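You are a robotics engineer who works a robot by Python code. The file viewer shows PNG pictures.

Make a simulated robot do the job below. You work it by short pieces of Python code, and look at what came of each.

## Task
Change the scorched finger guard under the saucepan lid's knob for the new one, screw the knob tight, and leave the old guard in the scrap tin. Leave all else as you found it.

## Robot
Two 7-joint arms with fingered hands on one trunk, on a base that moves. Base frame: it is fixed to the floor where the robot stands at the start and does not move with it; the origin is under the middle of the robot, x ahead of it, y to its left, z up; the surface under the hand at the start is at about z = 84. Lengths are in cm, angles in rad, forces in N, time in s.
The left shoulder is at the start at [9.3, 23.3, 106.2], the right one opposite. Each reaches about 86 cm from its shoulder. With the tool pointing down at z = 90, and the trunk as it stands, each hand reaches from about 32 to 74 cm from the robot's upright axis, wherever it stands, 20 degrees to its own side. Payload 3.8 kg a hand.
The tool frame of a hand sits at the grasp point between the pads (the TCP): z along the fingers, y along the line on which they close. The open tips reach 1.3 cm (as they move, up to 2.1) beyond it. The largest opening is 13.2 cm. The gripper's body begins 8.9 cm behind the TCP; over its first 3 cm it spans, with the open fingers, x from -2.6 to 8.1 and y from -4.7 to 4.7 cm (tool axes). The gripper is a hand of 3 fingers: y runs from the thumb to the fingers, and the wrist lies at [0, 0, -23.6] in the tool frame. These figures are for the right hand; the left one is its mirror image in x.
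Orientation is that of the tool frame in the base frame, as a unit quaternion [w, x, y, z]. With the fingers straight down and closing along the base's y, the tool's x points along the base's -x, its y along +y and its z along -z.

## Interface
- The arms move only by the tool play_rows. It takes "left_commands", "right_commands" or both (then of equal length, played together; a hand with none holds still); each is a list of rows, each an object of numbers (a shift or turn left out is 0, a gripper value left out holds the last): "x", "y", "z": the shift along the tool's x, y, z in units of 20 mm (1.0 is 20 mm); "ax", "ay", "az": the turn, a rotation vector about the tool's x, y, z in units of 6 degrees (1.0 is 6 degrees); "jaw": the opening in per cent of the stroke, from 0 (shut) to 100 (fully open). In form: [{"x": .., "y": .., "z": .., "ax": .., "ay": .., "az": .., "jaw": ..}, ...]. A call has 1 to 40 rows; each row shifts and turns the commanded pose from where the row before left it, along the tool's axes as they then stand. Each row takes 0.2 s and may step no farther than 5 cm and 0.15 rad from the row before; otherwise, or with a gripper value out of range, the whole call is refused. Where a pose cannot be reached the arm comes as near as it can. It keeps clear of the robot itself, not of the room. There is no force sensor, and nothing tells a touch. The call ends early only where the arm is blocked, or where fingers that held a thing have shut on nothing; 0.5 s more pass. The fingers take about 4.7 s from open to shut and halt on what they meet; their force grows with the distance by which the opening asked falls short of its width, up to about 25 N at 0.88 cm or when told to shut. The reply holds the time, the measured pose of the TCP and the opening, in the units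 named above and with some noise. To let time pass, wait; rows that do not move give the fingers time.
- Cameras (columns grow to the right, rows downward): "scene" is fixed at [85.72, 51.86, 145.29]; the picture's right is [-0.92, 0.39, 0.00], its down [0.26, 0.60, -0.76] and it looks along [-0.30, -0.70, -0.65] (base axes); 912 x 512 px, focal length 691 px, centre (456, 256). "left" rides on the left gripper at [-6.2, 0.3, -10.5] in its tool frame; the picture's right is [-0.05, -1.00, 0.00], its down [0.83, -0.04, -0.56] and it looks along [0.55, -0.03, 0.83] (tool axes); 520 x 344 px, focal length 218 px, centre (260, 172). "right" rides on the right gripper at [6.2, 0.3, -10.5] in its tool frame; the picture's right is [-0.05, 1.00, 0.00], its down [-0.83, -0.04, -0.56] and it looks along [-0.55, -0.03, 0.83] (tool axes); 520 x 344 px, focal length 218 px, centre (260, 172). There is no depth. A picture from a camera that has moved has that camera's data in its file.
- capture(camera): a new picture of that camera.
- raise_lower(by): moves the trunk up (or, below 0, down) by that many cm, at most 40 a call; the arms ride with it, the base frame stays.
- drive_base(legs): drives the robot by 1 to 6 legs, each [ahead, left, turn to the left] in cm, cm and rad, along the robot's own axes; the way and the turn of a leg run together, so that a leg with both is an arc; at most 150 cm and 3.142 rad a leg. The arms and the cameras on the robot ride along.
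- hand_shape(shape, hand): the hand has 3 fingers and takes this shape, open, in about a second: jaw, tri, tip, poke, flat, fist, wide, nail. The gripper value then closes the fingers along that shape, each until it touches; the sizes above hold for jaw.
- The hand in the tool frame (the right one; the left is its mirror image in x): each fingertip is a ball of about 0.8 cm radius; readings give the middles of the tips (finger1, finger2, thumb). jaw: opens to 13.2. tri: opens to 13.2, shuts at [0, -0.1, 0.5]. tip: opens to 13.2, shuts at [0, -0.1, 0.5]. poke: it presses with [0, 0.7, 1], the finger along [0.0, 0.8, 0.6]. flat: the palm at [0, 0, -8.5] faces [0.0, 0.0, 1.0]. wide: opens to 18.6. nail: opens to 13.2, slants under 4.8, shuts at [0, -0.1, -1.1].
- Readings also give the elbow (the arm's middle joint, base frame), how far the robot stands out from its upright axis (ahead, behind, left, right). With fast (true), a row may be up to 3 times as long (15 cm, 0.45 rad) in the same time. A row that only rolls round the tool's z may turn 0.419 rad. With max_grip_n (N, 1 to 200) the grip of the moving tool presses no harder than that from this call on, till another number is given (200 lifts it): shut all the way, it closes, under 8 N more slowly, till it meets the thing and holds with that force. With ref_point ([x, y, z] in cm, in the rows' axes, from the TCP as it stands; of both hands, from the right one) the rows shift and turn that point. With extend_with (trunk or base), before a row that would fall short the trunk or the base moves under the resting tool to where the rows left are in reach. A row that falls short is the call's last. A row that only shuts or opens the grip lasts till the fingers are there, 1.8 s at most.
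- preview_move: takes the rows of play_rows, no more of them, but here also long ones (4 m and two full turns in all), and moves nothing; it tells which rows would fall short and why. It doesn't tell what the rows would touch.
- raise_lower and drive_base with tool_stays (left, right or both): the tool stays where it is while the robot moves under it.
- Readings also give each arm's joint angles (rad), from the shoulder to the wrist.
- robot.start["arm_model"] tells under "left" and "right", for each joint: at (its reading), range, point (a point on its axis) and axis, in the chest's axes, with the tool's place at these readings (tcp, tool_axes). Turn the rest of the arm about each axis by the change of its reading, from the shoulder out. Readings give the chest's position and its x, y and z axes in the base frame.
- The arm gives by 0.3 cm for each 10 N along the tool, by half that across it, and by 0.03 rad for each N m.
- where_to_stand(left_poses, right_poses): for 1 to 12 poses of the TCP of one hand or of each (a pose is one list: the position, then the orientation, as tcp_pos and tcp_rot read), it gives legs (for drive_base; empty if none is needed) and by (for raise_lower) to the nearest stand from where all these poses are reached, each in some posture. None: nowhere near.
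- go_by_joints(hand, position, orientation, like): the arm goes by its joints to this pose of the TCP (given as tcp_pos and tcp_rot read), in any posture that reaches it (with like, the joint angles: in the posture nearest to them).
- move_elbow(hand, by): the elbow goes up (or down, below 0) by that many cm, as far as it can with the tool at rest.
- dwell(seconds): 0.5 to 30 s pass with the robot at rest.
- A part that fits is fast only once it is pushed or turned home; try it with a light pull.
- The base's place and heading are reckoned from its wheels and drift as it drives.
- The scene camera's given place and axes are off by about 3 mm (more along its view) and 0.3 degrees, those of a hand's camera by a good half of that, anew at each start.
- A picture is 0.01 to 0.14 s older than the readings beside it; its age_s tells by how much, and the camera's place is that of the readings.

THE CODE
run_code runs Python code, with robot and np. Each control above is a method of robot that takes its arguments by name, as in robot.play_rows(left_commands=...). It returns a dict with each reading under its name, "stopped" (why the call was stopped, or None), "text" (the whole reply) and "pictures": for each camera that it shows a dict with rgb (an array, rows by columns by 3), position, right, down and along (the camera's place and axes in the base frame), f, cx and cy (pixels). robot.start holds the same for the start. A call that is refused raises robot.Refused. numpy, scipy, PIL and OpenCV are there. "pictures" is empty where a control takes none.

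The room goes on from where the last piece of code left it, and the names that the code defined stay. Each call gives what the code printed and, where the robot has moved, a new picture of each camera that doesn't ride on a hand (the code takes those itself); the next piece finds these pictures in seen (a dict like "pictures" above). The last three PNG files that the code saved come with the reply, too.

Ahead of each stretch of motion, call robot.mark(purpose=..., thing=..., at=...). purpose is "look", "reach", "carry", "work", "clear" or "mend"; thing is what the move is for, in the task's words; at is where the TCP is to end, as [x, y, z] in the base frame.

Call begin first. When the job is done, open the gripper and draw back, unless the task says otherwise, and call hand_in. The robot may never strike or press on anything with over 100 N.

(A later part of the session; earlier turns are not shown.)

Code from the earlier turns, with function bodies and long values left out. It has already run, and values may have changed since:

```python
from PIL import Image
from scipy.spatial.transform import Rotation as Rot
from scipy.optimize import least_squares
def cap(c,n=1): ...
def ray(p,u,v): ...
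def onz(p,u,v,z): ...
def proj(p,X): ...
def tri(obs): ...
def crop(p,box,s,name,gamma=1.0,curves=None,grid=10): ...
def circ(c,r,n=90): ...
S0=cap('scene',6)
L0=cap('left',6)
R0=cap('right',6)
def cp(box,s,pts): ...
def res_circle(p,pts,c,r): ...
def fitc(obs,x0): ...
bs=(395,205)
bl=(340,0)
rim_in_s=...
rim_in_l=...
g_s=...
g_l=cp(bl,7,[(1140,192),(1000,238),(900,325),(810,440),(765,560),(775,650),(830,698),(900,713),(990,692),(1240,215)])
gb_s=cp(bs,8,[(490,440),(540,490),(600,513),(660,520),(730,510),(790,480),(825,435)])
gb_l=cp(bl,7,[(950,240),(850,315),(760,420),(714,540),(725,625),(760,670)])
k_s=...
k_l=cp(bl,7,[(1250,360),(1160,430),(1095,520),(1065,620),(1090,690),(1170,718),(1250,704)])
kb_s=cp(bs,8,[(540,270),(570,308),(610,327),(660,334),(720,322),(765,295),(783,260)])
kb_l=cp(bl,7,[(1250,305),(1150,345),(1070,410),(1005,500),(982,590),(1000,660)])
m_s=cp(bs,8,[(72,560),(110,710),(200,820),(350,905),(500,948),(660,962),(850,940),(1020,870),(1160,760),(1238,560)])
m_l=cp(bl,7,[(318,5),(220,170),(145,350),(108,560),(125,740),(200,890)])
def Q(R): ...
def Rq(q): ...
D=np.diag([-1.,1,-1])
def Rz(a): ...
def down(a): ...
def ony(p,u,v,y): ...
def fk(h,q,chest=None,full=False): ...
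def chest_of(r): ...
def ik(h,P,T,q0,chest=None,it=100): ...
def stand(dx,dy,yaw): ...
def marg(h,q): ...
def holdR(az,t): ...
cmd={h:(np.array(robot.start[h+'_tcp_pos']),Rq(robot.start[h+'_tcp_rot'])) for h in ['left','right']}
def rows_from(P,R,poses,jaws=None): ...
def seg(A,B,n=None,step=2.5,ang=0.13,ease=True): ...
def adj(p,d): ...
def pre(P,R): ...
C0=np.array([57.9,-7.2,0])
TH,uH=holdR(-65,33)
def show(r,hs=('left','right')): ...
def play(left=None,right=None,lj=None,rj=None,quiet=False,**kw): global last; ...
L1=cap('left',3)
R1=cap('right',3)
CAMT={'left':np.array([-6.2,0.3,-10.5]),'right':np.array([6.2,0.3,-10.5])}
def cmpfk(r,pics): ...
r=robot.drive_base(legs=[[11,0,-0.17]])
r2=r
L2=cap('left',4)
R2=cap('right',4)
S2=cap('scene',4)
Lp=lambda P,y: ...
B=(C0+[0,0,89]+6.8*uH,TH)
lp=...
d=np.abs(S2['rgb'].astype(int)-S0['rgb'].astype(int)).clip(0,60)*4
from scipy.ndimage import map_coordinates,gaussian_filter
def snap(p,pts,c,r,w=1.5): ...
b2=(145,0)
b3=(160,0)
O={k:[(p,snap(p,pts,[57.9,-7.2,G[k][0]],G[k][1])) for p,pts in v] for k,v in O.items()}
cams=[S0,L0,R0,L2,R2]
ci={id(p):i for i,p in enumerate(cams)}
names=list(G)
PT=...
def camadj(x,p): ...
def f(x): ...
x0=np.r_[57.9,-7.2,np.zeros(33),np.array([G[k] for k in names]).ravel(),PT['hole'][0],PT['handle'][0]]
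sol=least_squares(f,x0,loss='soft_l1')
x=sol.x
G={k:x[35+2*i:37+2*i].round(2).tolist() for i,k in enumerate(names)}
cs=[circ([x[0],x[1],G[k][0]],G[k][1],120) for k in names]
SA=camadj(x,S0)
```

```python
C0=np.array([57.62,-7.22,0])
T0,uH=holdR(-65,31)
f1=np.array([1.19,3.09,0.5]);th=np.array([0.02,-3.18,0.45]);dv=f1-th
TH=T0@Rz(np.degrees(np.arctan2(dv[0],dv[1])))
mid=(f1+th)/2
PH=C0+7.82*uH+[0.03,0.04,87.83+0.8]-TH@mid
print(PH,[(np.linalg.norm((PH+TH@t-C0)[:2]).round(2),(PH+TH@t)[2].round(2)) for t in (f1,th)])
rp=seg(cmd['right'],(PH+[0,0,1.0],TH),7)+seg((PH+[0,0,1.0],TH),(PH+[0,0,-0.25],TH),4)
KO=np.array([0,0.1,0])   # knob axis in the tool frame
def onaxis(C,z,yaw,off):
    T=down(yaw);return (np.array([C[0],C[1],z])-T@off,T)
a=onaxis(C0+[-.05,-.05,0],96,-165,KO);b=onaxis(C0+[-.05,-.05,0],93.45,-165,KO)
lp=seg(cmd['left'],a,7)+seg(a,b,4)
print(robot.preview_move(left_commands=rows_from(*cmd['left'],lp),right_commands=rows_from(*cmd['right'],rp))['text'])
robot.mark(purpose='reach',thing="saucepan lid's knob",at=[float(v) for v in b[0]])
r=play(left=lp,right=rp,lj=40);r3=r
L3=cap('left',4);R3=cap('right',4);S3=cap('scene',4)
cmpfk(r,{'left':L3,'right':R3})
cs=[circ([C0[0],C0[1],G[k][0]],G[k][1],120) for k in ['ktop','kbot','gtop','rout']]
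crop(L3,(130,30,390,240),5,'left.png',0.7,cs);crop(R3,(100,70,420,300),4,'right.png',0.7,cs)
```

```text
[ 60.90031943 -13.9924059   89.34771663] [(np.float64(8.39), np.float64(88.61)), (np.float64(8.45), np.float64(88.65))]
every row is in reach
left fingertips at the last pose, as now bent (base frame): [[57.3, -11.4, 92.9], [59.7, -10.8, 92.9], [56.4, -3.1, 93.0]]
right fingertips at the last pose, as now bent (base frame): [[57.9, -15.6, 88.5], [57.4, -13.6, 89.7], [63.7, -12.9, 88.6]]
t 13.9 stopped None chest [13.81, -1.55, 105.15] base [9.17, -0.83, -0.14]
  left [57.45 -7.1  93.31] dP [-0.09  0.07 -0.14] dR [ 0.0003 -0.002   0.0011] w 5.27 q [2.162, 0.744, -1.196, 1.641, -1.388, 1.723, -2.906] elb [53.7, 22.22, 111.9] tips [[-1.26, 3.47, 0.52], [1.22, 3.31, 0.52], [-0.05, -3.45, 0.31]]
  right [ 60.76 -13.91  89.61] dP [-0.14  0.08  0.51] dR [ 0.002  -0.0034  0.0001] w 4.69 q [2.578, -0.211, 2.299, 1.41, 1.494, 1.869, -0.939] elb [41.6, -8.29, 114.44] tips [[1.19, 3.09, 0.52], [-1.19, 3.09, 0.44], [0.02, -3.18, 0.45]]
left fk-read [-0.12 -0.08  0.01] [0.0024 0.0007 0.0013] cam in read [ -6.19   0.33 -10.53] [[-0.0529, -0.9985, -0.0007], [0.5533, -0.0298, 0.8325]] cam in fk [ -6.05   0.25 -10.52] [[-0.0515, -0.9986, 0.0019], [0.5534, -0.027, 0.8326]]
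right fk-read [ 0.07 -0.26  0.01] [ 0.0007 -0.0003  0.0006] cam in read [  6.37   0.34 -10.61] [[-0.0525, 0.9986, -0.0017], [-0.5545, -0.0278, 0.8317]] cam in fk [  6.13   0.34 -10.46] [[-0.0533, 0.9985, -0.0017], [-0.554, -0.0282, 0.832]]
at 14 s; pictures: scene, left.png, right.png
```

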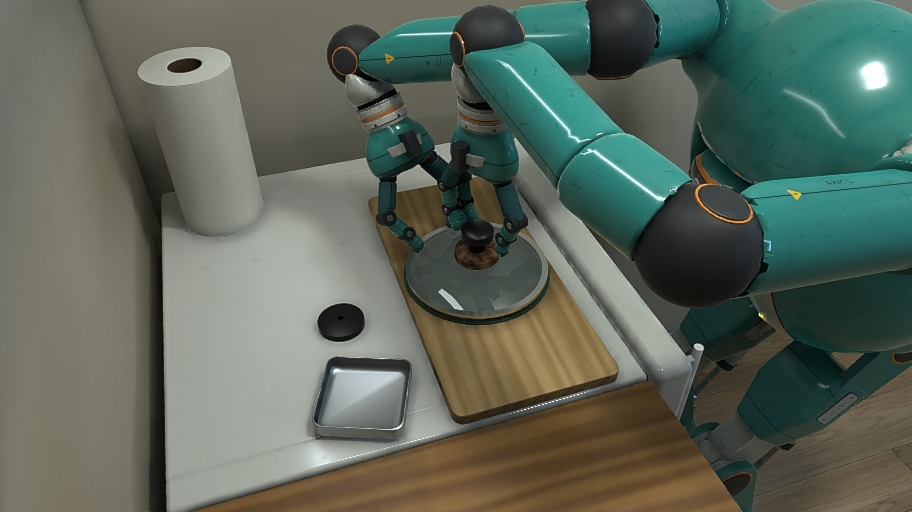

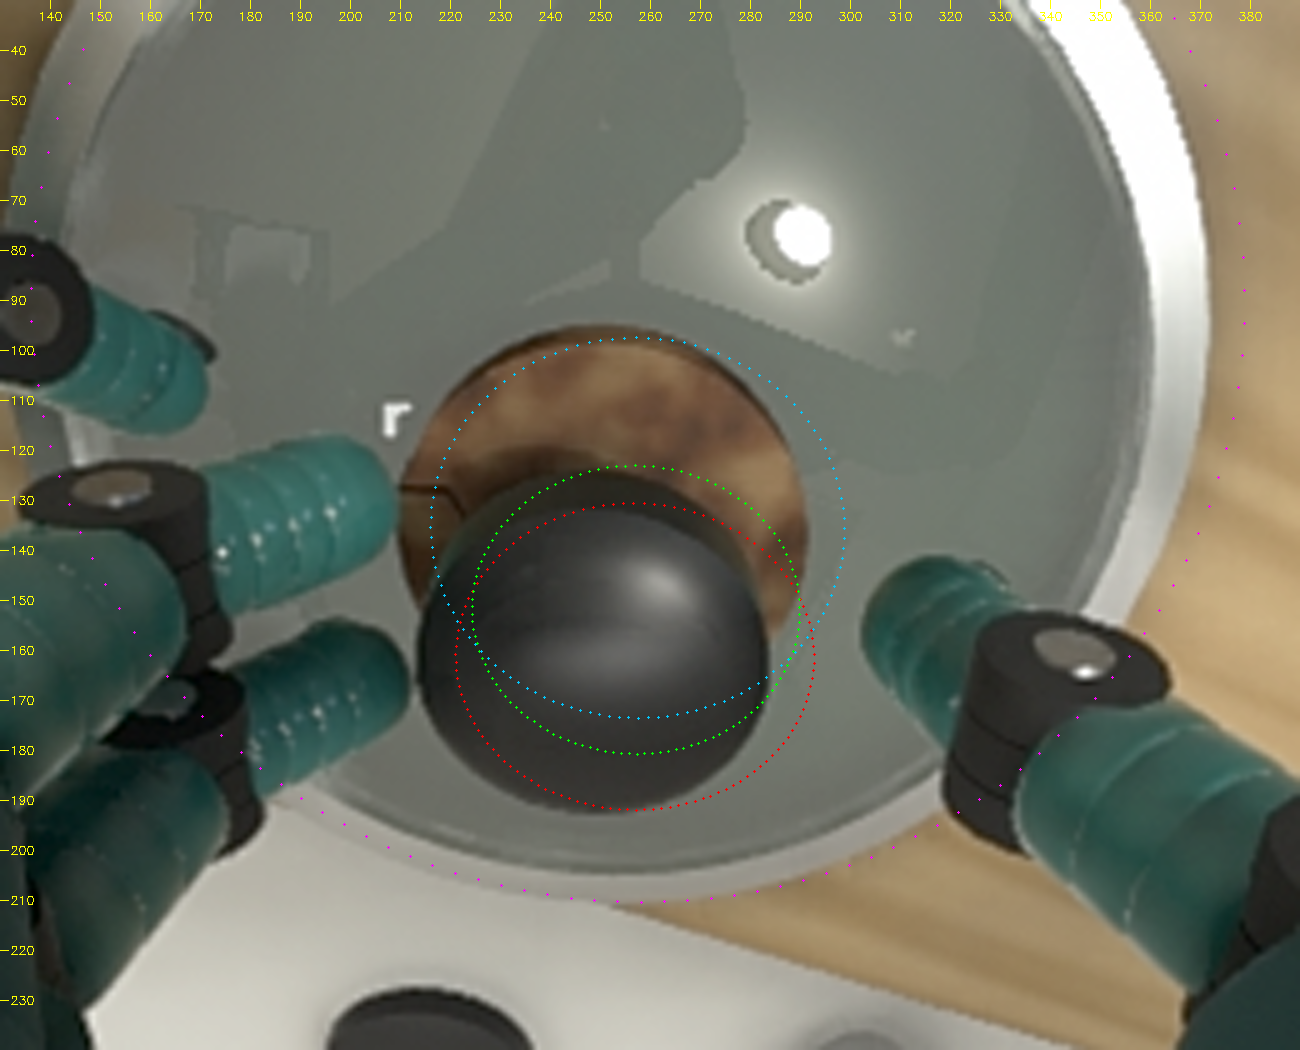

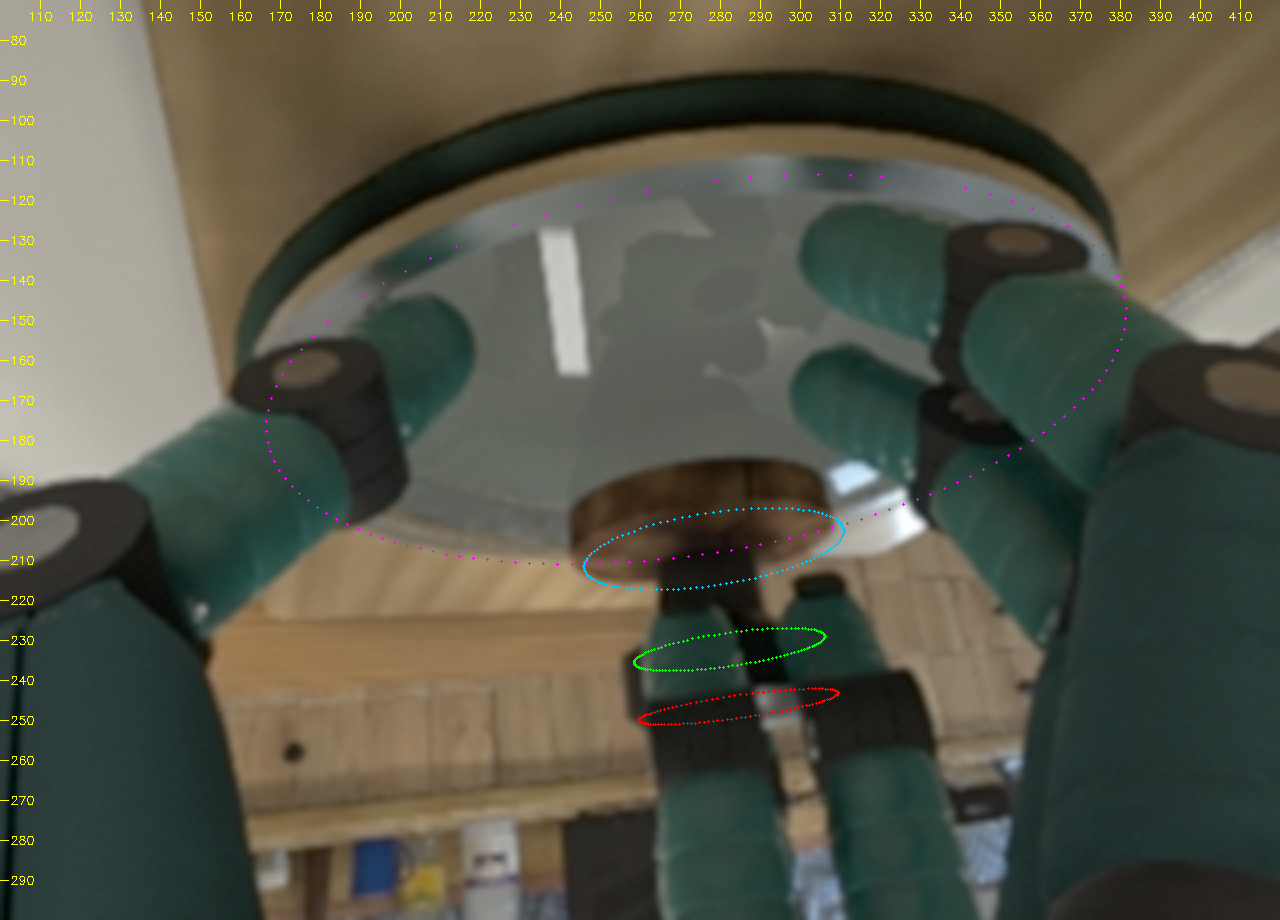

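```python
def withimg(p,q): a=dict(p);a['rgb']=q['rgb'];return a
def arc(c,r,a0,a1,n): 
    t=np.radians(np.linspace(a0,a1,n));return np.array(c)+np.stack([r*np.cos(t),r*np.sin(t),0*t],-1)
def track(p,items,x0,freez=False,ws=(3,1.5,1.2)):
    # items: (z,r,a0,a1,n); x0: x,y,dz
    x=np.array(x0,float)
    for w in ws:
        obs=[]
        for z,r_,a0,a1,n in items:
            c=[x[0],x[1],z+x[2]];obs.append((z,r_,snap(p,proj(p,arc(c,r_,a0,a1,n)),c,r_,w)))
        g=lambda v:np.concatenate([res_circle(p,pts,[v[0],v[1],z+(v[2] if freez else x0[2])],r_) for z,r_,pts in obs])
        s=least_squares(g,x,loss='soft_l1',f_scale=0.3);x=s.x
        if not freez:x[2]=x0[2]
    return x.round(3),round(float(np.median(np.abs(s.fun))),2)
its=[(*G['mat'],0,130,20),(*G['rim'],0,130,20),(*G['gbot'],10,90,8)]
for q in (S0,S2,S3): print(track(withimg(SA,q),its,[57.62,-7.3,0],ws=(2,1.5,1.2)))
itl=[(*G['ktop'],-60,100,16),(*G['gtop'],95,140,5),(*G['gbot'],165,235,8),(*G['rout'],115,165,8),(*G['rout'],20,55,5)]
print(track(L3,itl,[57.75,-7.65,0]),track(L3,itl,[57.75,-7.65,0],True))
itr=[(*G['mat'],-115,-15,20),(*G['gbot'],-140,10,14)]
print(track(R3,itr,[57.75,-7.65,0]),track(R3,itr,[57.75,-7.65,0],True))
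c=track(L3,itl,[57.75,-7.65,0])[0]
cs=[circ([c[0],c[1],G[k][0]],G[k][1],120) for k in ['ktop','kbot','gtop','rout','mat']]
crop(withimg(SA,S3),(380,180,560,335),7,'s.png',0.7,cs)
def camtool(h,p):
    # pose of the tool from the camera's data
    Ct=np.array([[-.052,-.9986,0],[.5545,-.029,.8317]]) if h=='left' else np.array([[-.052,.9986,0],[-.5545,-.029,.8317]])
    r_,a=Ct/np.linalg.norm(Ct,axis=1)[:,None];M=np.stack([r_,np.cross(a,r_),a],1)
    T=Rot.from_matrix(np.stack([p['right'],p['down'],p['along']],1)@M.T).as_matrix()
    return np.array(p['position'])-T@(CAMT[h]*[6.16/6.2,1,1]),T
def ball(p,c,r=0.8,n=40):
    d=c-p['position'];d/=np.linalg.norm(d);a=np.cross(d,[.3,.2,1]);a/=np.linalg.norm(a);b=np.cross(d,a);t=np.linspace(0,6.283,n)
    return c+r*(np.cos(t)[:,None]*a+np.sin(t)[:,None]*b)
Pc,Tc=camtool('left',L3);print(Pc,cmd['left'][0],Tc.T@(np.array([c[0],c[1],93])-Pc))
crop(L3,(130,30,390,240),5,'left.png',0.7,cs[:4]+[ball(L3,Pc+Tc@t) for t in np.array([[-1.2,3.42,.5],[1.2,3.42,.5],[0,-3.5,.4]])])
```

```text
(array([57.614, -7.219,  0.   ]), 0.09)
(array([57.617, -7.223,  0.   ]), 0.1)
(array([57.628, -7.22 ,  0.   ]), 0.12)
(array([57.826, -7.648,  0.   ]), 0.12) (array([ 5.7828e+01, -7.6460e+00, -5.0000e-03]), 0.09)
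(array([57.972, -7.594,  0.   ]), 0.11) (array([ 5.7969e+01, -7.5750e+00, -2.1000e-02]), 0.06)
[57.41386186 -7.13051923 93.33355681] [57.5441181  -7.17340742 93.45      ] [0.26285532 0.60710239 0.33352379]
at 14 s; pictures: s.png, left.png
```

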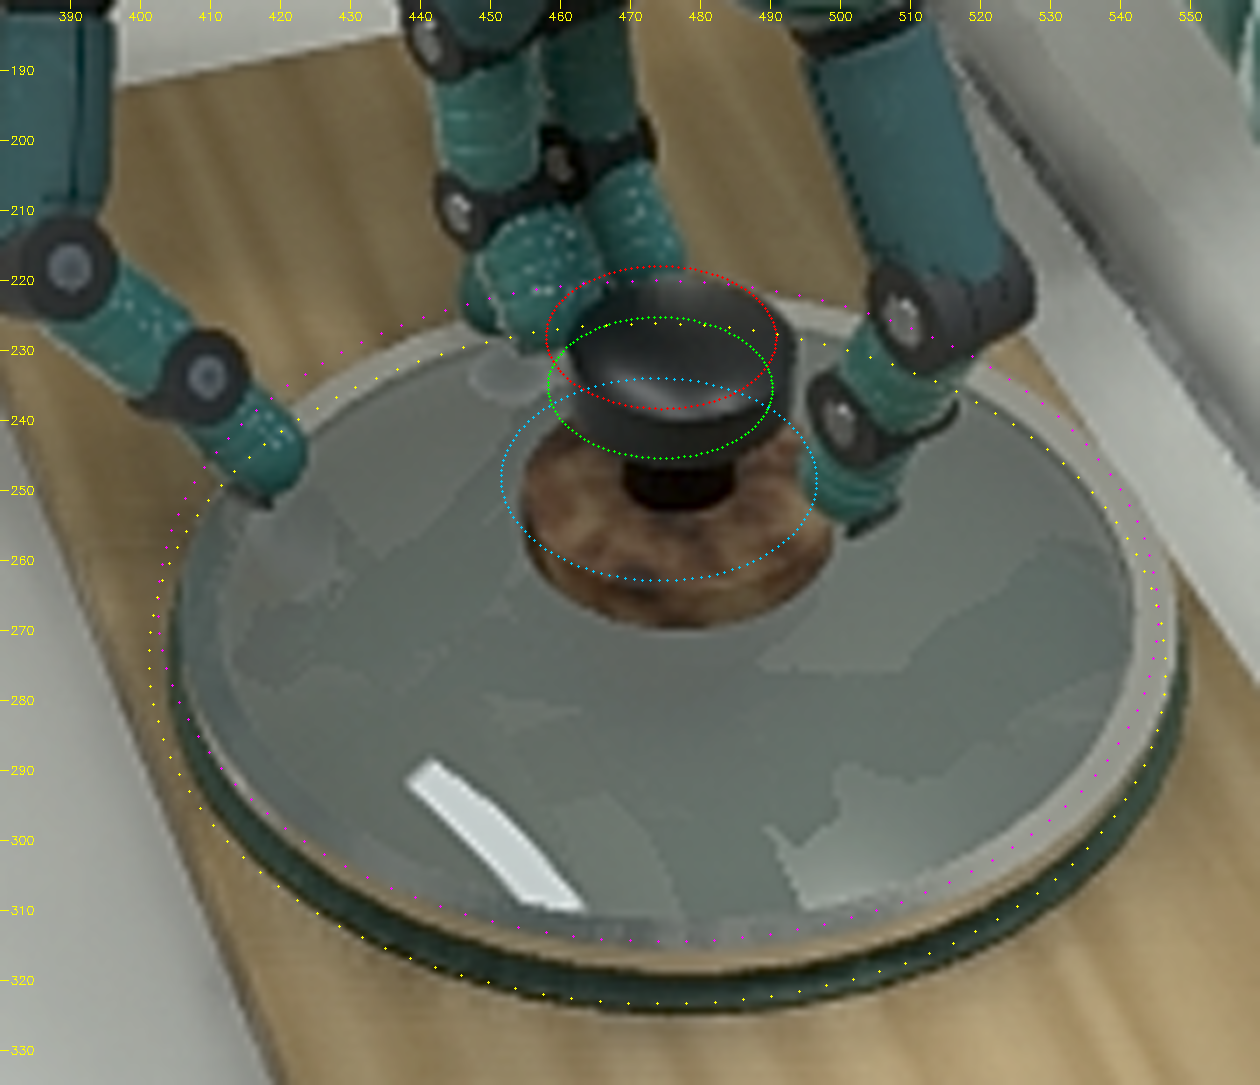

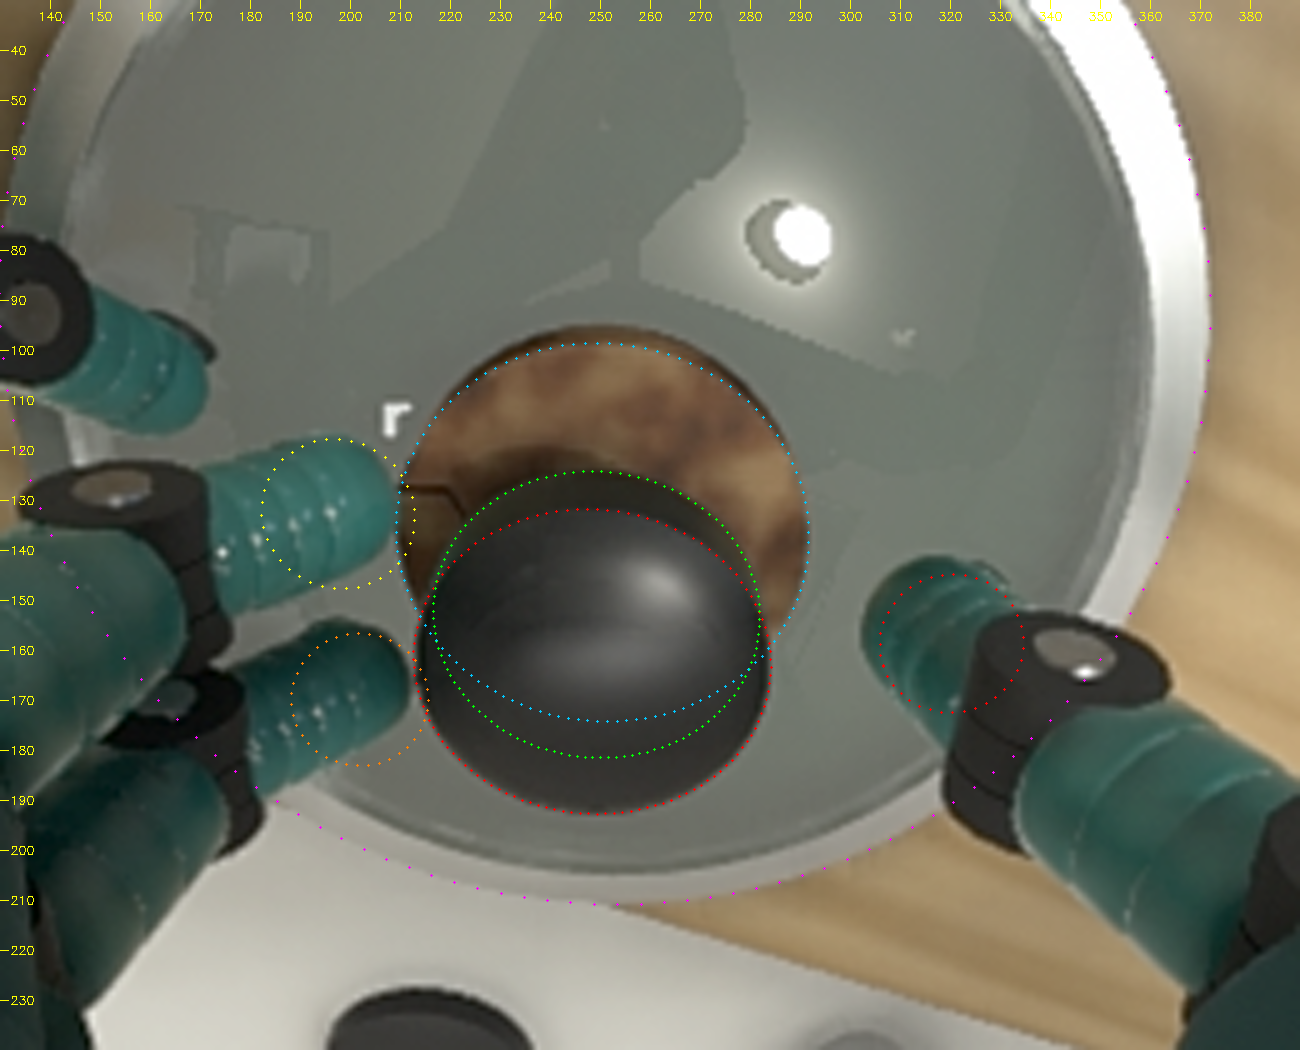

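```python
def toolcam(h,p,d=np.zeros(6)):
    Ct=np.array([[-.052,-.9986,0],[.5545,-.029,.8317]]) if h=='left' else np.array([[-.052,.9986,0],[-.5545,-.029,.8317]])
    r_,a=Ct/np.linalg.norm(Ct,axis=1)[:,None];r_=r_-a*(a@r_);r_/=np.linalg.norm(r_)
    q=dict(p);q.update(position=CAMT[h]*[6.16/6.2,1,1],right=r_,along=a,down=np.cross(a,r_));return adj(q,np.array(d))
def ballpts(p,c,a0,a1,n=12,sh=(-3,-2),w=3):
    uv=proj(p,ball(p,np.array(c),0.8,360))+sh;cen=uv.mean(0);ang=np.degrees(np.arctan2(*(uv-cen).T[::-1]))
    img=p['rgb'].astype(float);out=[]
    for a in np.linspace(a0,a1,n):
        i=np.abs((ang-a+180)%360-180).argmin();q=uv[i];t=uv[(i+2)%360]-uv[i-2];t/=np.linalg.norm(t);nn=np.array([t[1],-t[0]])
        s=np.arange(-w-.5,w+.51,.1);xy=q+s[:,None]*nn
        g=sum((lambda v:(v[10:]-v[:-10])**2)(map_coordinates(img[...,k],[xy[:,1]-.5,xy[:,0]-.5],order=1)) for k in range(3))
        wt=np.clip(g-.6*g.max(),0,None);out.append(q+nn*(s[5:-5]@wt/wt.sum()))
    return np.array(out)
obs=[]
for p,wd in ((L0,13.2),(L1,6.58),(L2,6.58),(L3,5.28)):
    tp=toolcam('left',p);y=wd/2+0.78
    obs+=[([-1.2,y,.49],ballpts(tp,[-1.2,y,.49],-85,35)),([1.2,y,.49],ballpts(tp,[1.2,y,.49],-60,35)),([0,-y-.08,.41],ballpts(tp,[0,-y-.08,.41],165,260))]
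def f(x):
    tp=toolcam('left',L3,x[:6]);out=[]
    for c,pts in obs:
        for u,v in pts:
            o,d=ray(tp,u,v);out.append((np.linalg.norm(np.cross(np.array(c)-o,d))-(x[6] if c[0] else x[7]))/0.04)
    return np.r_[out,x[:3]/0.17,x[3:6]/0.003,(x[6]-x[7])/0.03]
s=least_squares(f,np.r_[np.zeros(6),.8,.8],loss='soft_l1');print(s.x.round(4),np.median(np.abs(s.fun))*0.04);print((s.fun[:-7].reshape(-1,12)*0.04).round(2))
DL=s.x[:6].copy()
def camat(h,p,pose,d):
    q=toolcam(h,p,d);P,T=pose
    q['position']=P+T@q['position']
    for k in ['right','down','along']:q[k]=T@q[k]
    return q
pose=(np.array([57.45,-7.14,93.36]),cmd['left'][1])
c=track(camat('left',L3,pose,DL),itl,[57.85,-7.5,0],True);print(c,pose[1].T@(c[0]+[0,0,93]-pose[0]))
```

```text
[ 3.400e-02 -1.427e-01  4.030e-02  1.400e-03  1.020e-02  5.000e-04
  7.440e-01  8.597e-01] 0.018186431663638758
[[-0.03 -0.02 -0.03 -0.02 -0.06 -0.04 -0.03 -0.03  0.01 -0.02  0.02  0.02]
 [ 0.05  0.05  0.02  0.01 -0.02 -0.04 -0.03 -0.04 -0.06 -0.03 -0.1  -0.03]
 [-0.03 -0.02 -0.02 -0.01 -0.01 -0.01 -0.   -0.01  0.    0.   -0.01 -0.01]
 [-0.06 -0.04 -0.03 -0.02 -0.01 -0.01 -0.01 -0.    0.01  0.02  0.02  0.  ]
 [ 0.02  0.02  0.01  0.01  0.01  0.01  0.   -0.01 -0.   -0.03 -0.03 -0.04]
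 [-0.    0.02  0.03  0.02  0.02 -0.01 -0.    0.01 -0.   -0.01 -0.01 -0.  ]
 [-0.07 -0.04 -0.04 -0.04 -0.03 -0.04 -0.02 -0.02  0.    0.   -0.02 -0.01]
 [ 0.06  0.04  0.03  0.03  0.02  0.01 -0.   -0.01 -0.01 -0.03 -0.02 -0.03]
 [-0.02 -0.02  0.02  0.01  0.01  0.01  0.01  0.01  0.    0.01 -0.01 -0.  ]
 [-0.04 -0.   -0.01  0.02  0.03  0.02  0.12  0.07  0.06  0.07  0.11  0.23]
 [ 0.06  0.06  0.05  0.03  0.13  0.08  0.06  0.12  0.08  0.01  0.   -0.02]
 [ 0.01  0.03  0.03  0.01  0.01  0.01  0.   -0.01 -0.    0.   -0.    0.  ]]
(array([ 5.8002e+01, -7.4570e+00,  1.8000e-02]), 0.13) [0.45114542 0.4490666  0.342     ]
at 14 s; pictures: none, as the robot has not moved
```

```python
cmd['left']=pose
CL=np.array([57.98,-7.47,0]);KO=np.array([0,0.14,0]);ZK=93.42
b=onaxis(CL,ZK,-165,KO)
robot.mark(purpose='reach',thing="saucepan lid's knob",at=[float(v) for v in b[0]])
r=play(left=[b,b,b],lj=[38,0,0],max_grip_n=25)
def look(n=3):
    global Lc,Rc,Sc
    Lc=cap('left',n);Rc=cap('right',n);Sc=cap('scene',n);PICS.append((dict(cmd),last,Lc,Rc,Sc))
    for h,p in (('left',Lc),('right',Rc)):
        Pc,Tc=camtool(h,p);Pf,Tf=fk(h,last[h+'_joint angles'],chest_of(last))
        print('   ',h,'cam-cmd',(Pc-cmd[h][0]).round(2),Rot.from_matrix(Tc@cmd[h][1].T).as_rotvec().round(4),'fk-cmd',(Pf-cmd[h][0]).round(2),Rot.from_matrix(Tf@cmd[h][1].T).as_rotvec().round(4))
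    print('    lid in scene',track(withimg(SA,Sc),its[:2],[57.62,-7.22,0],ws=(2,1.2)),'in right',track(withimg(R3,Rc),itr[:1],[57.97,-7.59,0],ws=(2,1.2)))
PICS=[]
look()
def turn(y0,y1,z0,z1,step=8.3,C=None,off=None):
    C=CL if C is None else C;off=KO if off is None else off
    n=int(np.ceil(abs(y1-y0)/step));return [onaxis(C,z0+(z1-z0)*t,y0+(y1-y0)*t,off) for t in np.arange(1,n+1)/n]
robot.mark(purpose='work',thing="saucepan lid's knob",at=[float(v) for v in b[0]])
r=play(left=turn(-165,-150,ZK,ZK,4)+turn(-150,-65,ZK,ZK+0.04))
look()
crop(Lc,(130,30,390,240),4,'left.png',0.7);crop(Rc,(200,160,360,290),7,'right.png',0.6)
```

```text
t 16.2 stopped None chest [13.81, -1.55, 105.14] base [9.17, -0.83, -0.14]
  left [57.83 -7.33 93.27] dP [-0.11  0.   -0.15] dR [0.     0.     0.0011] w 3.19 q [2.164, 0.737, -1.196, 1.616, -1.391, 1.724, -2.925] elb [53.61, 22.03, 111.97] tips [[-1.15, 2.38, 0.53], [1.21, 2.37, 0.53], [0.03, -2.45, 0.27]]
  right [ 60.75 -13.94  89.63] dP [-0.15  0.05  0.53] dR [-0.0008 -0.0018  0.0038] w 4.61 q [2.578, -0.211, 2.297, 1.408, 1.492, 1.871, -0.937] elb [41.6, -8.29, 114.44] tips [[1.19, 3.09, 0.52], [-1.19, 3.09, 0.44], [0.02, -3.18, 0.45]]
    left cam-cmd [-0.11  0.07 -0.01] [ 0.0014 -0.0006  0.0008] fk-cmd [-0.11 -0.06  0.01] [-0.0004 -0.0007  0.0009]
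    right cam-cmd [-0.15 -0.19  0.53] [0.0002 0.0002 0.0013] fk-cmd [-0.08 -0.2   0.57] [ 0.0005 -0.0017  0.0012]
    lid in scene (array([57.623, -7.216,  0.   ]), 0.11) in right (array([57.982, -7.558,  0.   ]), 0.1)
t 19.7 stopped None chest [13.81, -1.53, 105.12] base [9.17, -0.83, -0.14]
  left [57.75 -7.43 93.48] dP [-0.1   0.1   0.02] dR [ 0.0061 -0.0015  0.0056] w 3.15 q [2.244, 0.75, -1.309, 1.607, -1.325, 1.651, -1.192] elb [52.88, 21.67, 114.27] tips [[-1.15, 2.38, 0.53], [1.21, 2.37, 0.53], [0.03, -2.45, 0.27]]
  right [ 60.76 -13.95  89.6 ] dP [-0.14  0.04  0.5 ] dR [ 0.0014 -0.0084  0.0019] w 4.68 q [2.58, -0.211, 2.299, 1.412, 1.494, 1.868, -0.942] elb [41.6, -8.29, 114.44] tips [[1.19, 3.09, 0.52], [-1.19, 3.09, 0.44], [0.02, -3.18, 0.45]]
    left cam-cmd [ 0.04  0.06 -0.1 ] [ 0.005  -0.0013  0.005 ] fk-cmd [-0.02 -0.08  0.03] [ 0.0064 -0.0019  0.0049]
    right cam-cmd [-0.13 -0.19  0.49] [ 0.0014 -0.0046  0.0011] fk-cmd [-0.06 -0.18  0.55] [ 0.0027 -0.0067  0.0018]
    lid in scene (array([57.638, -7.228,  0.   ]), 0.11) in right (array([57.973, -7.527,  0.   ]), 0.11)
at 20 s; pictures: scene, left.png, right.png
```

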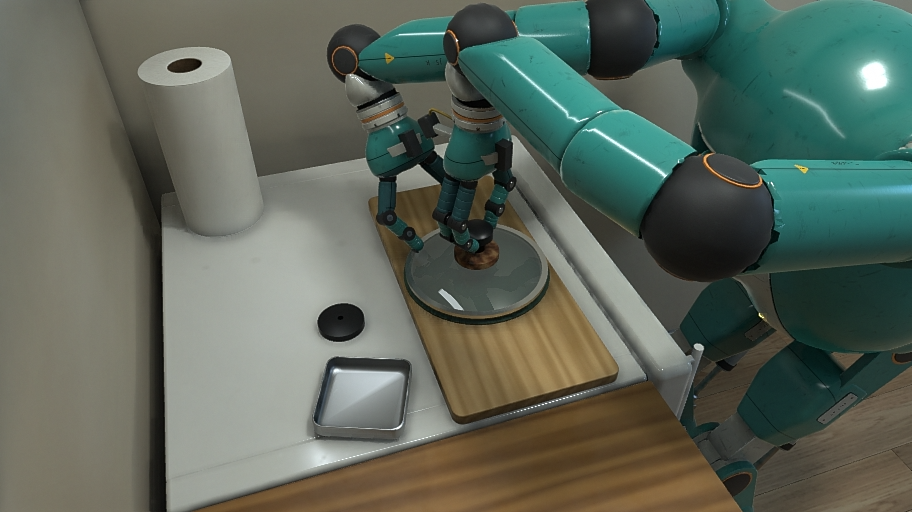

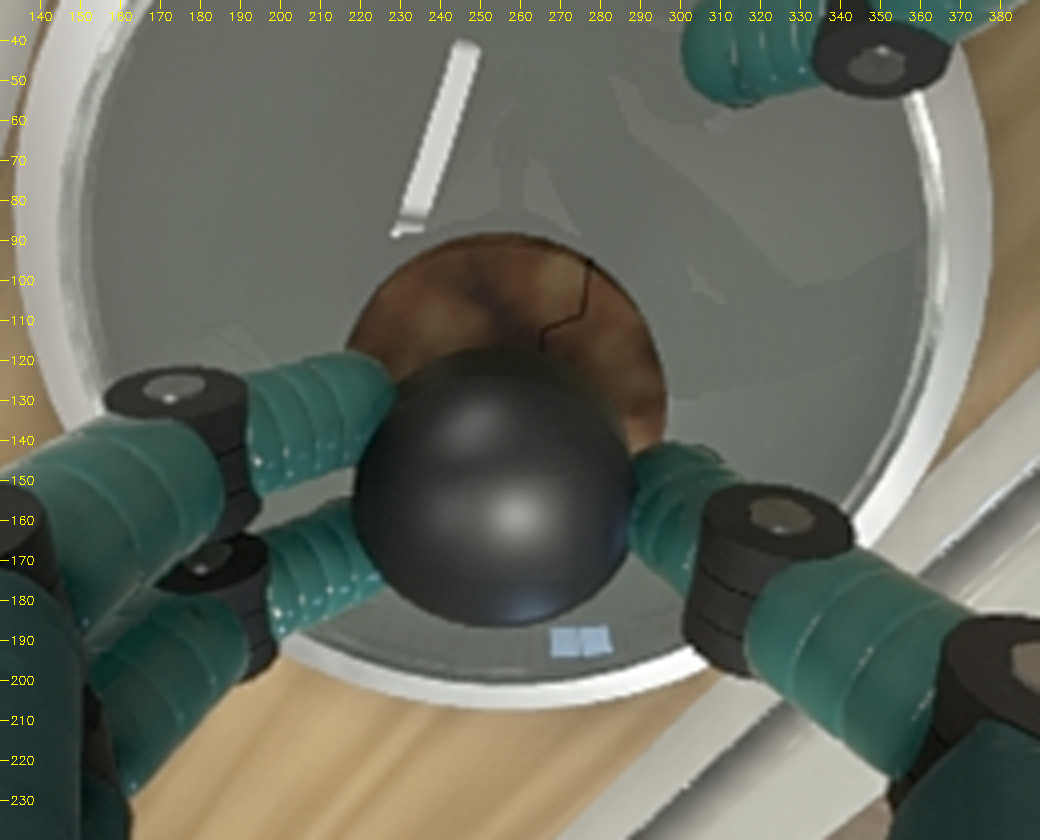

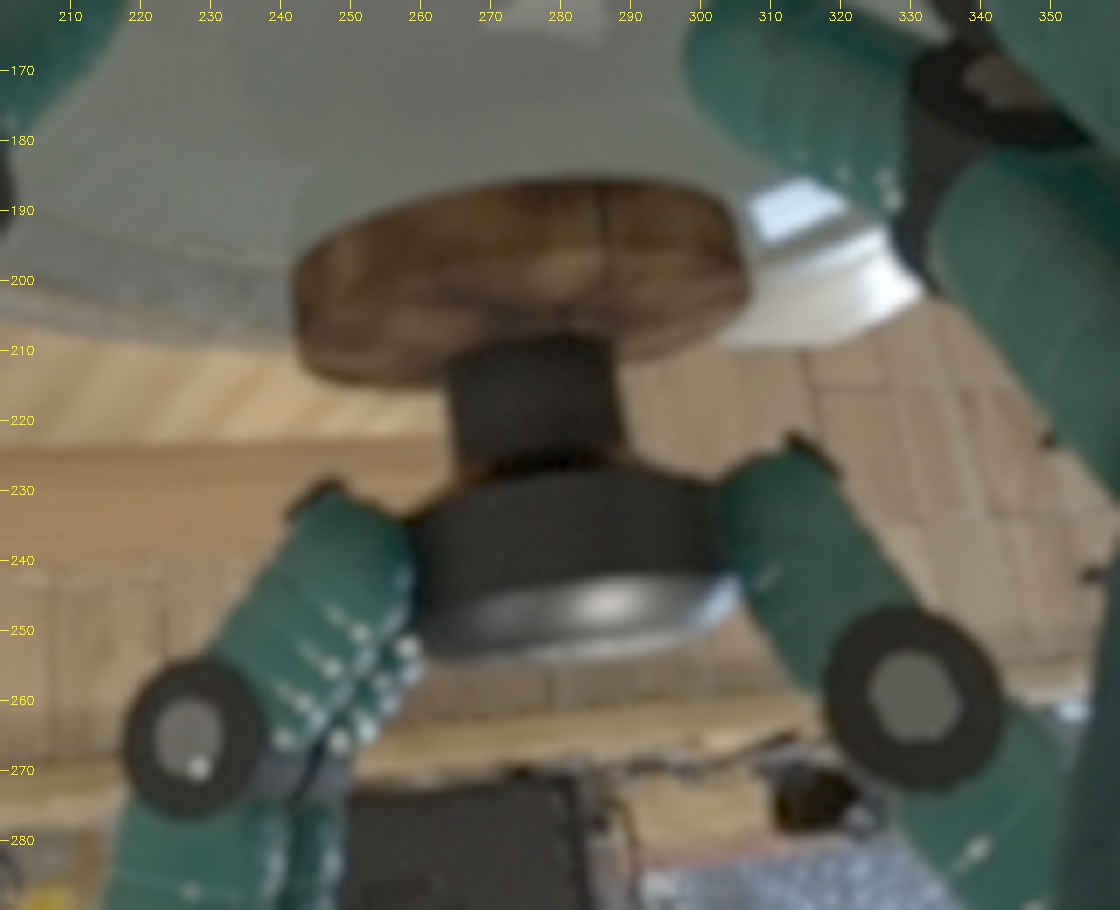

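```python
def knobR(p,dz=0.0,c=(57.97,-7.55)):
    q=withimg(R3,p)
    g=track(q,[(*G['gbot'],-140,10,16)],[57.97,-7.55,0],ws=(2,1.2))[0]
    # height of the knob's lower edge over the guard's lower edge, along the axis
    out=[]
    for key,a0,a1 in (('kbot',-125,-100),('kbot',-30,-5),('ktop',-95,-35)):
        z,r_=G[key];d=dz
        for w in (2.5,1.2):
            cc=[g[0],g[1],z+d];pts=snap(q,proj(q,arc(cc,r_,a0,a1,8)),cc,r_,w)
            d=least_squares(lambda v:res_circle(q,pts,[g[0],g[1],z+v[0]],r_),[d+1e-3],loss='soft_l1',f_scale=.3).x[0]
        out.append(round(d,3))
    return g,out
print(knobR(Rc))
r=play(left=turn(-65,115,ZK+0.04,ZK+0.14))
look();print(knobR(Rc,0.1))
crop(Lc,(130,30,390,240),4,'left.png',0.7);crop(Rc,(200,160,360,290),7,'right.png',0.6)
```

```text
(array([58.019, -7.484,  0.   ]), [np.float64(0.033), np.float64(0.026), np.float64(0.033)])
t 24.4 stopped None chest [13.81, -1.54, 105.12] base [9.17, -0.83, -0.14]
  left [58.17 -7.35 93.58] dP [0.06 0.06 0.02] dR [0.     0.     0.0028] w 3.14 q [2.466, 0.778, -1.635, 1.604, -1.126, 1.431, 1.859] elb [50.94, 21.15, 120.03] tips [[-1.15, 2.38, 0.53], [1.21, 2.37, 0.53], [0.03, -2.45, 0.27]]
  right [ 60.87 -14.1   89.62] dP [-0.03 -0.11  0.52] dR [ 0.001  -0.0025  0.0021] w 4.64 q [2.578, -0.211, 2.297, 1.408, 1.492, 1.869, -0.939] elb [41.6, -8.29, 114.44] tips [[1.19, 3.09, 0.52], [-1.19, 3.09, 0.44], [0.02, -3.18, 0.45]]
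    left cam-cmd [ 0.01  0.05 -0.07] [-0.0001  0.001   0.0047] fk-cmd [-0.   -0.04 -0.04] [0.0009 0.0004 0.0032]
    right cam-cmd [-0.16 -0.08  0.63] [ 0.0005 -0.0039  0.0036] fk-cmd [-0.05 -0.22  0.52] [-0.0005 -0.0039  0.0024]
    lid in scene (array([57.642, -7.212,  0.   ]), 0.14) in right (array([57.983, -7.528,  0.   ]), 0.12)
(array([58.046, -7.548,  0.   ]), [np.float64(-0.001), np.float64(0.089), np.float64(0.058)])
at 24 s; pictures: scene, left.png, right.png
```

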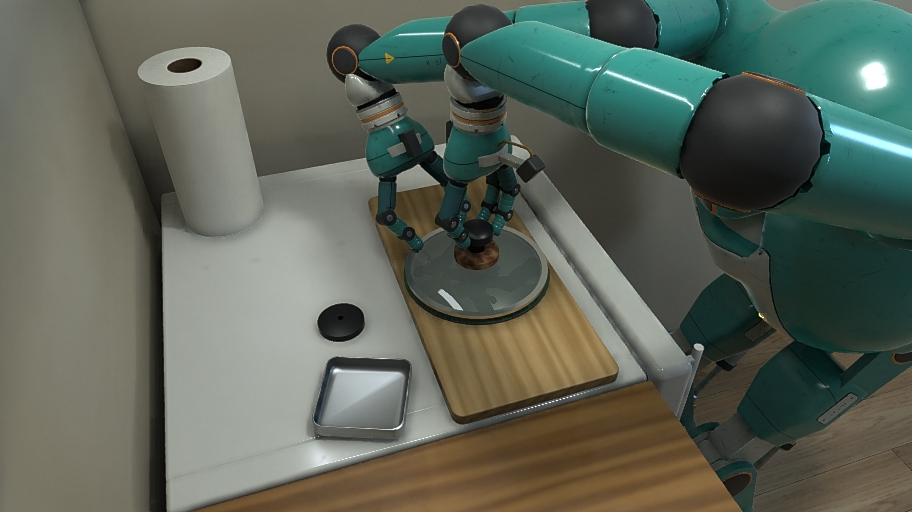

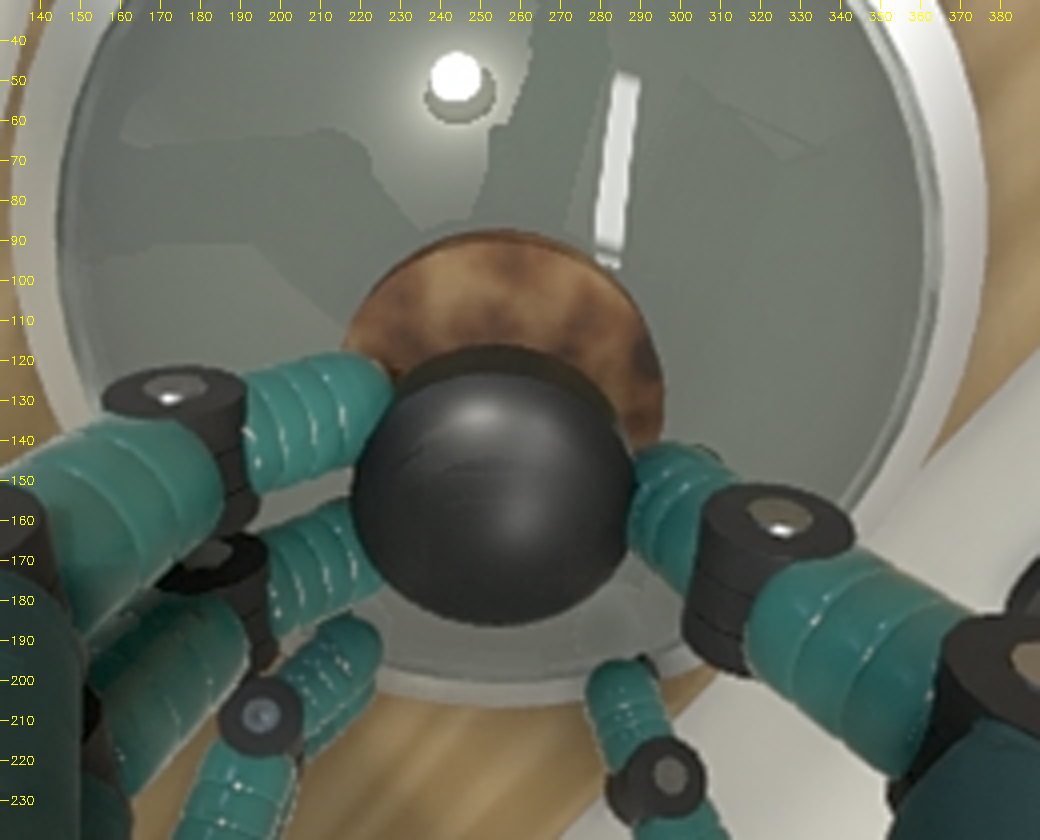

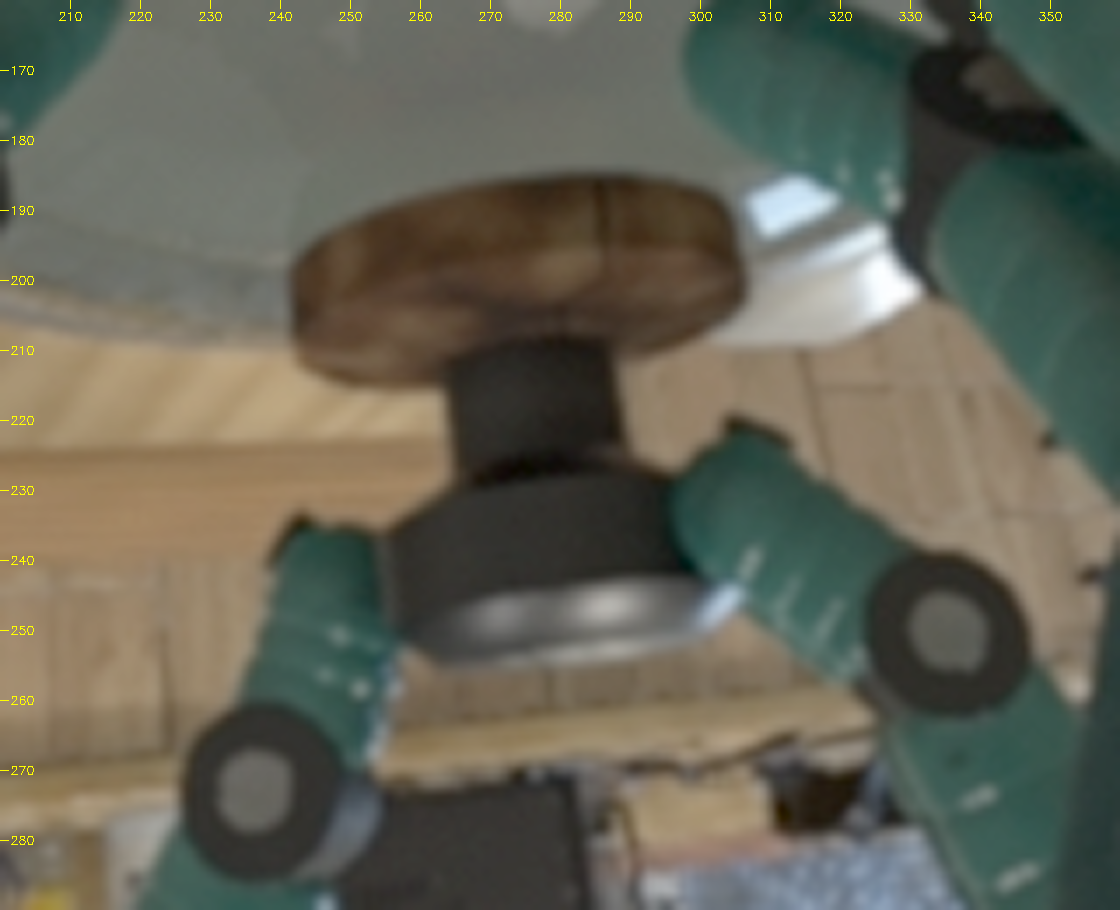

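```python
r=play(left=turn(115,175,ZK+0.14,ZK+0.34))
look(5);print(knobR(Rc,0.15))
crop(Sc,(420,190,540,290),9,'s.png',0.6);crop(Rc,(200,160,360,290),7,'right.png',0.6)
def knobL(p,x0=(0,0.14,0)):
    # knob in the tool frame (shown with z up, as for yaw 0 with the TCP at the origin)
    q=camat('left',p,(np.zeros(3),D),DL)
    return track(q,[(0.13,1.98,140,250,14),(-0.98,1.95,-45,35,12)],x0,True,ws=(3,1.5,1.2))
for k in PICS: print(knobL(k[2]))
```

```text
t 26.4 stopped None chest [13.85, -1.56, 105.13] base [9.17, -0.83, -0.14]
  left [57.97 -7.34 93.6 ] dP [-0.02 -0.01 -0.16] dR [-0.002   0.0001  0.0012] w 3.14 q [2.576, 0.768, -1.789, 1.613, -1.023, 1.332, 2.855] elb [49.68, 20.87, 122.76] tips [[-1.15, 2.38, 0.53], [1.21, 2.37, 0.53], [0.03, -2.45, 0.27]]
  right [ 60.96 -14.16  89.53] dP [ 0.06 -0.17  0.43] dR [ 0.003  -0.0095  0.0014] w 4.59 q [2.58, -0.211, 2.299, 1.412, 1.496, 1.868, -0.942] elb [41.6, -8.29, 114.44] tips [[1.18, 3.14, 0.55], [-1.19, 3.09, 0.44], [0.02, -3.18, 0.45]]
    left cam-cmd [ 0.01 -0.03 -0.16] [-0.0016  0.0002  0.0009] fk-cmd [-0.06 -0.1  -0.13] [-0.001  -0.0001 -0.0006]
    right cam-cmd [-0.1  -0.15  0.67] [ 0.0046 -0.0086  0.0022] fk-cmd [ 0.   -0.18  0.55] [ 0.0045 -0.0077  0.0013]
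    lid in scene (array([57.622, -7.271,  0.   ]), 0.35) in right (array([57.931, -7.536,  0.   ]), 0.12)
(array([57.923, -7.448,  0.   ]), [np.float64(0.057), np.float64(0.138), np.float64(0.079)])
(array([0.078, 0.179, 0.158]), 0.08)
(array([0.074, 0.148, 0.161]), 0.1)
(array([0.086, 0.181, 0.138]), 0.09)
(array([0.065, 0.171, 0.109]), 0.08)
at 26 s; pictures: scene, s.png, right.png
```

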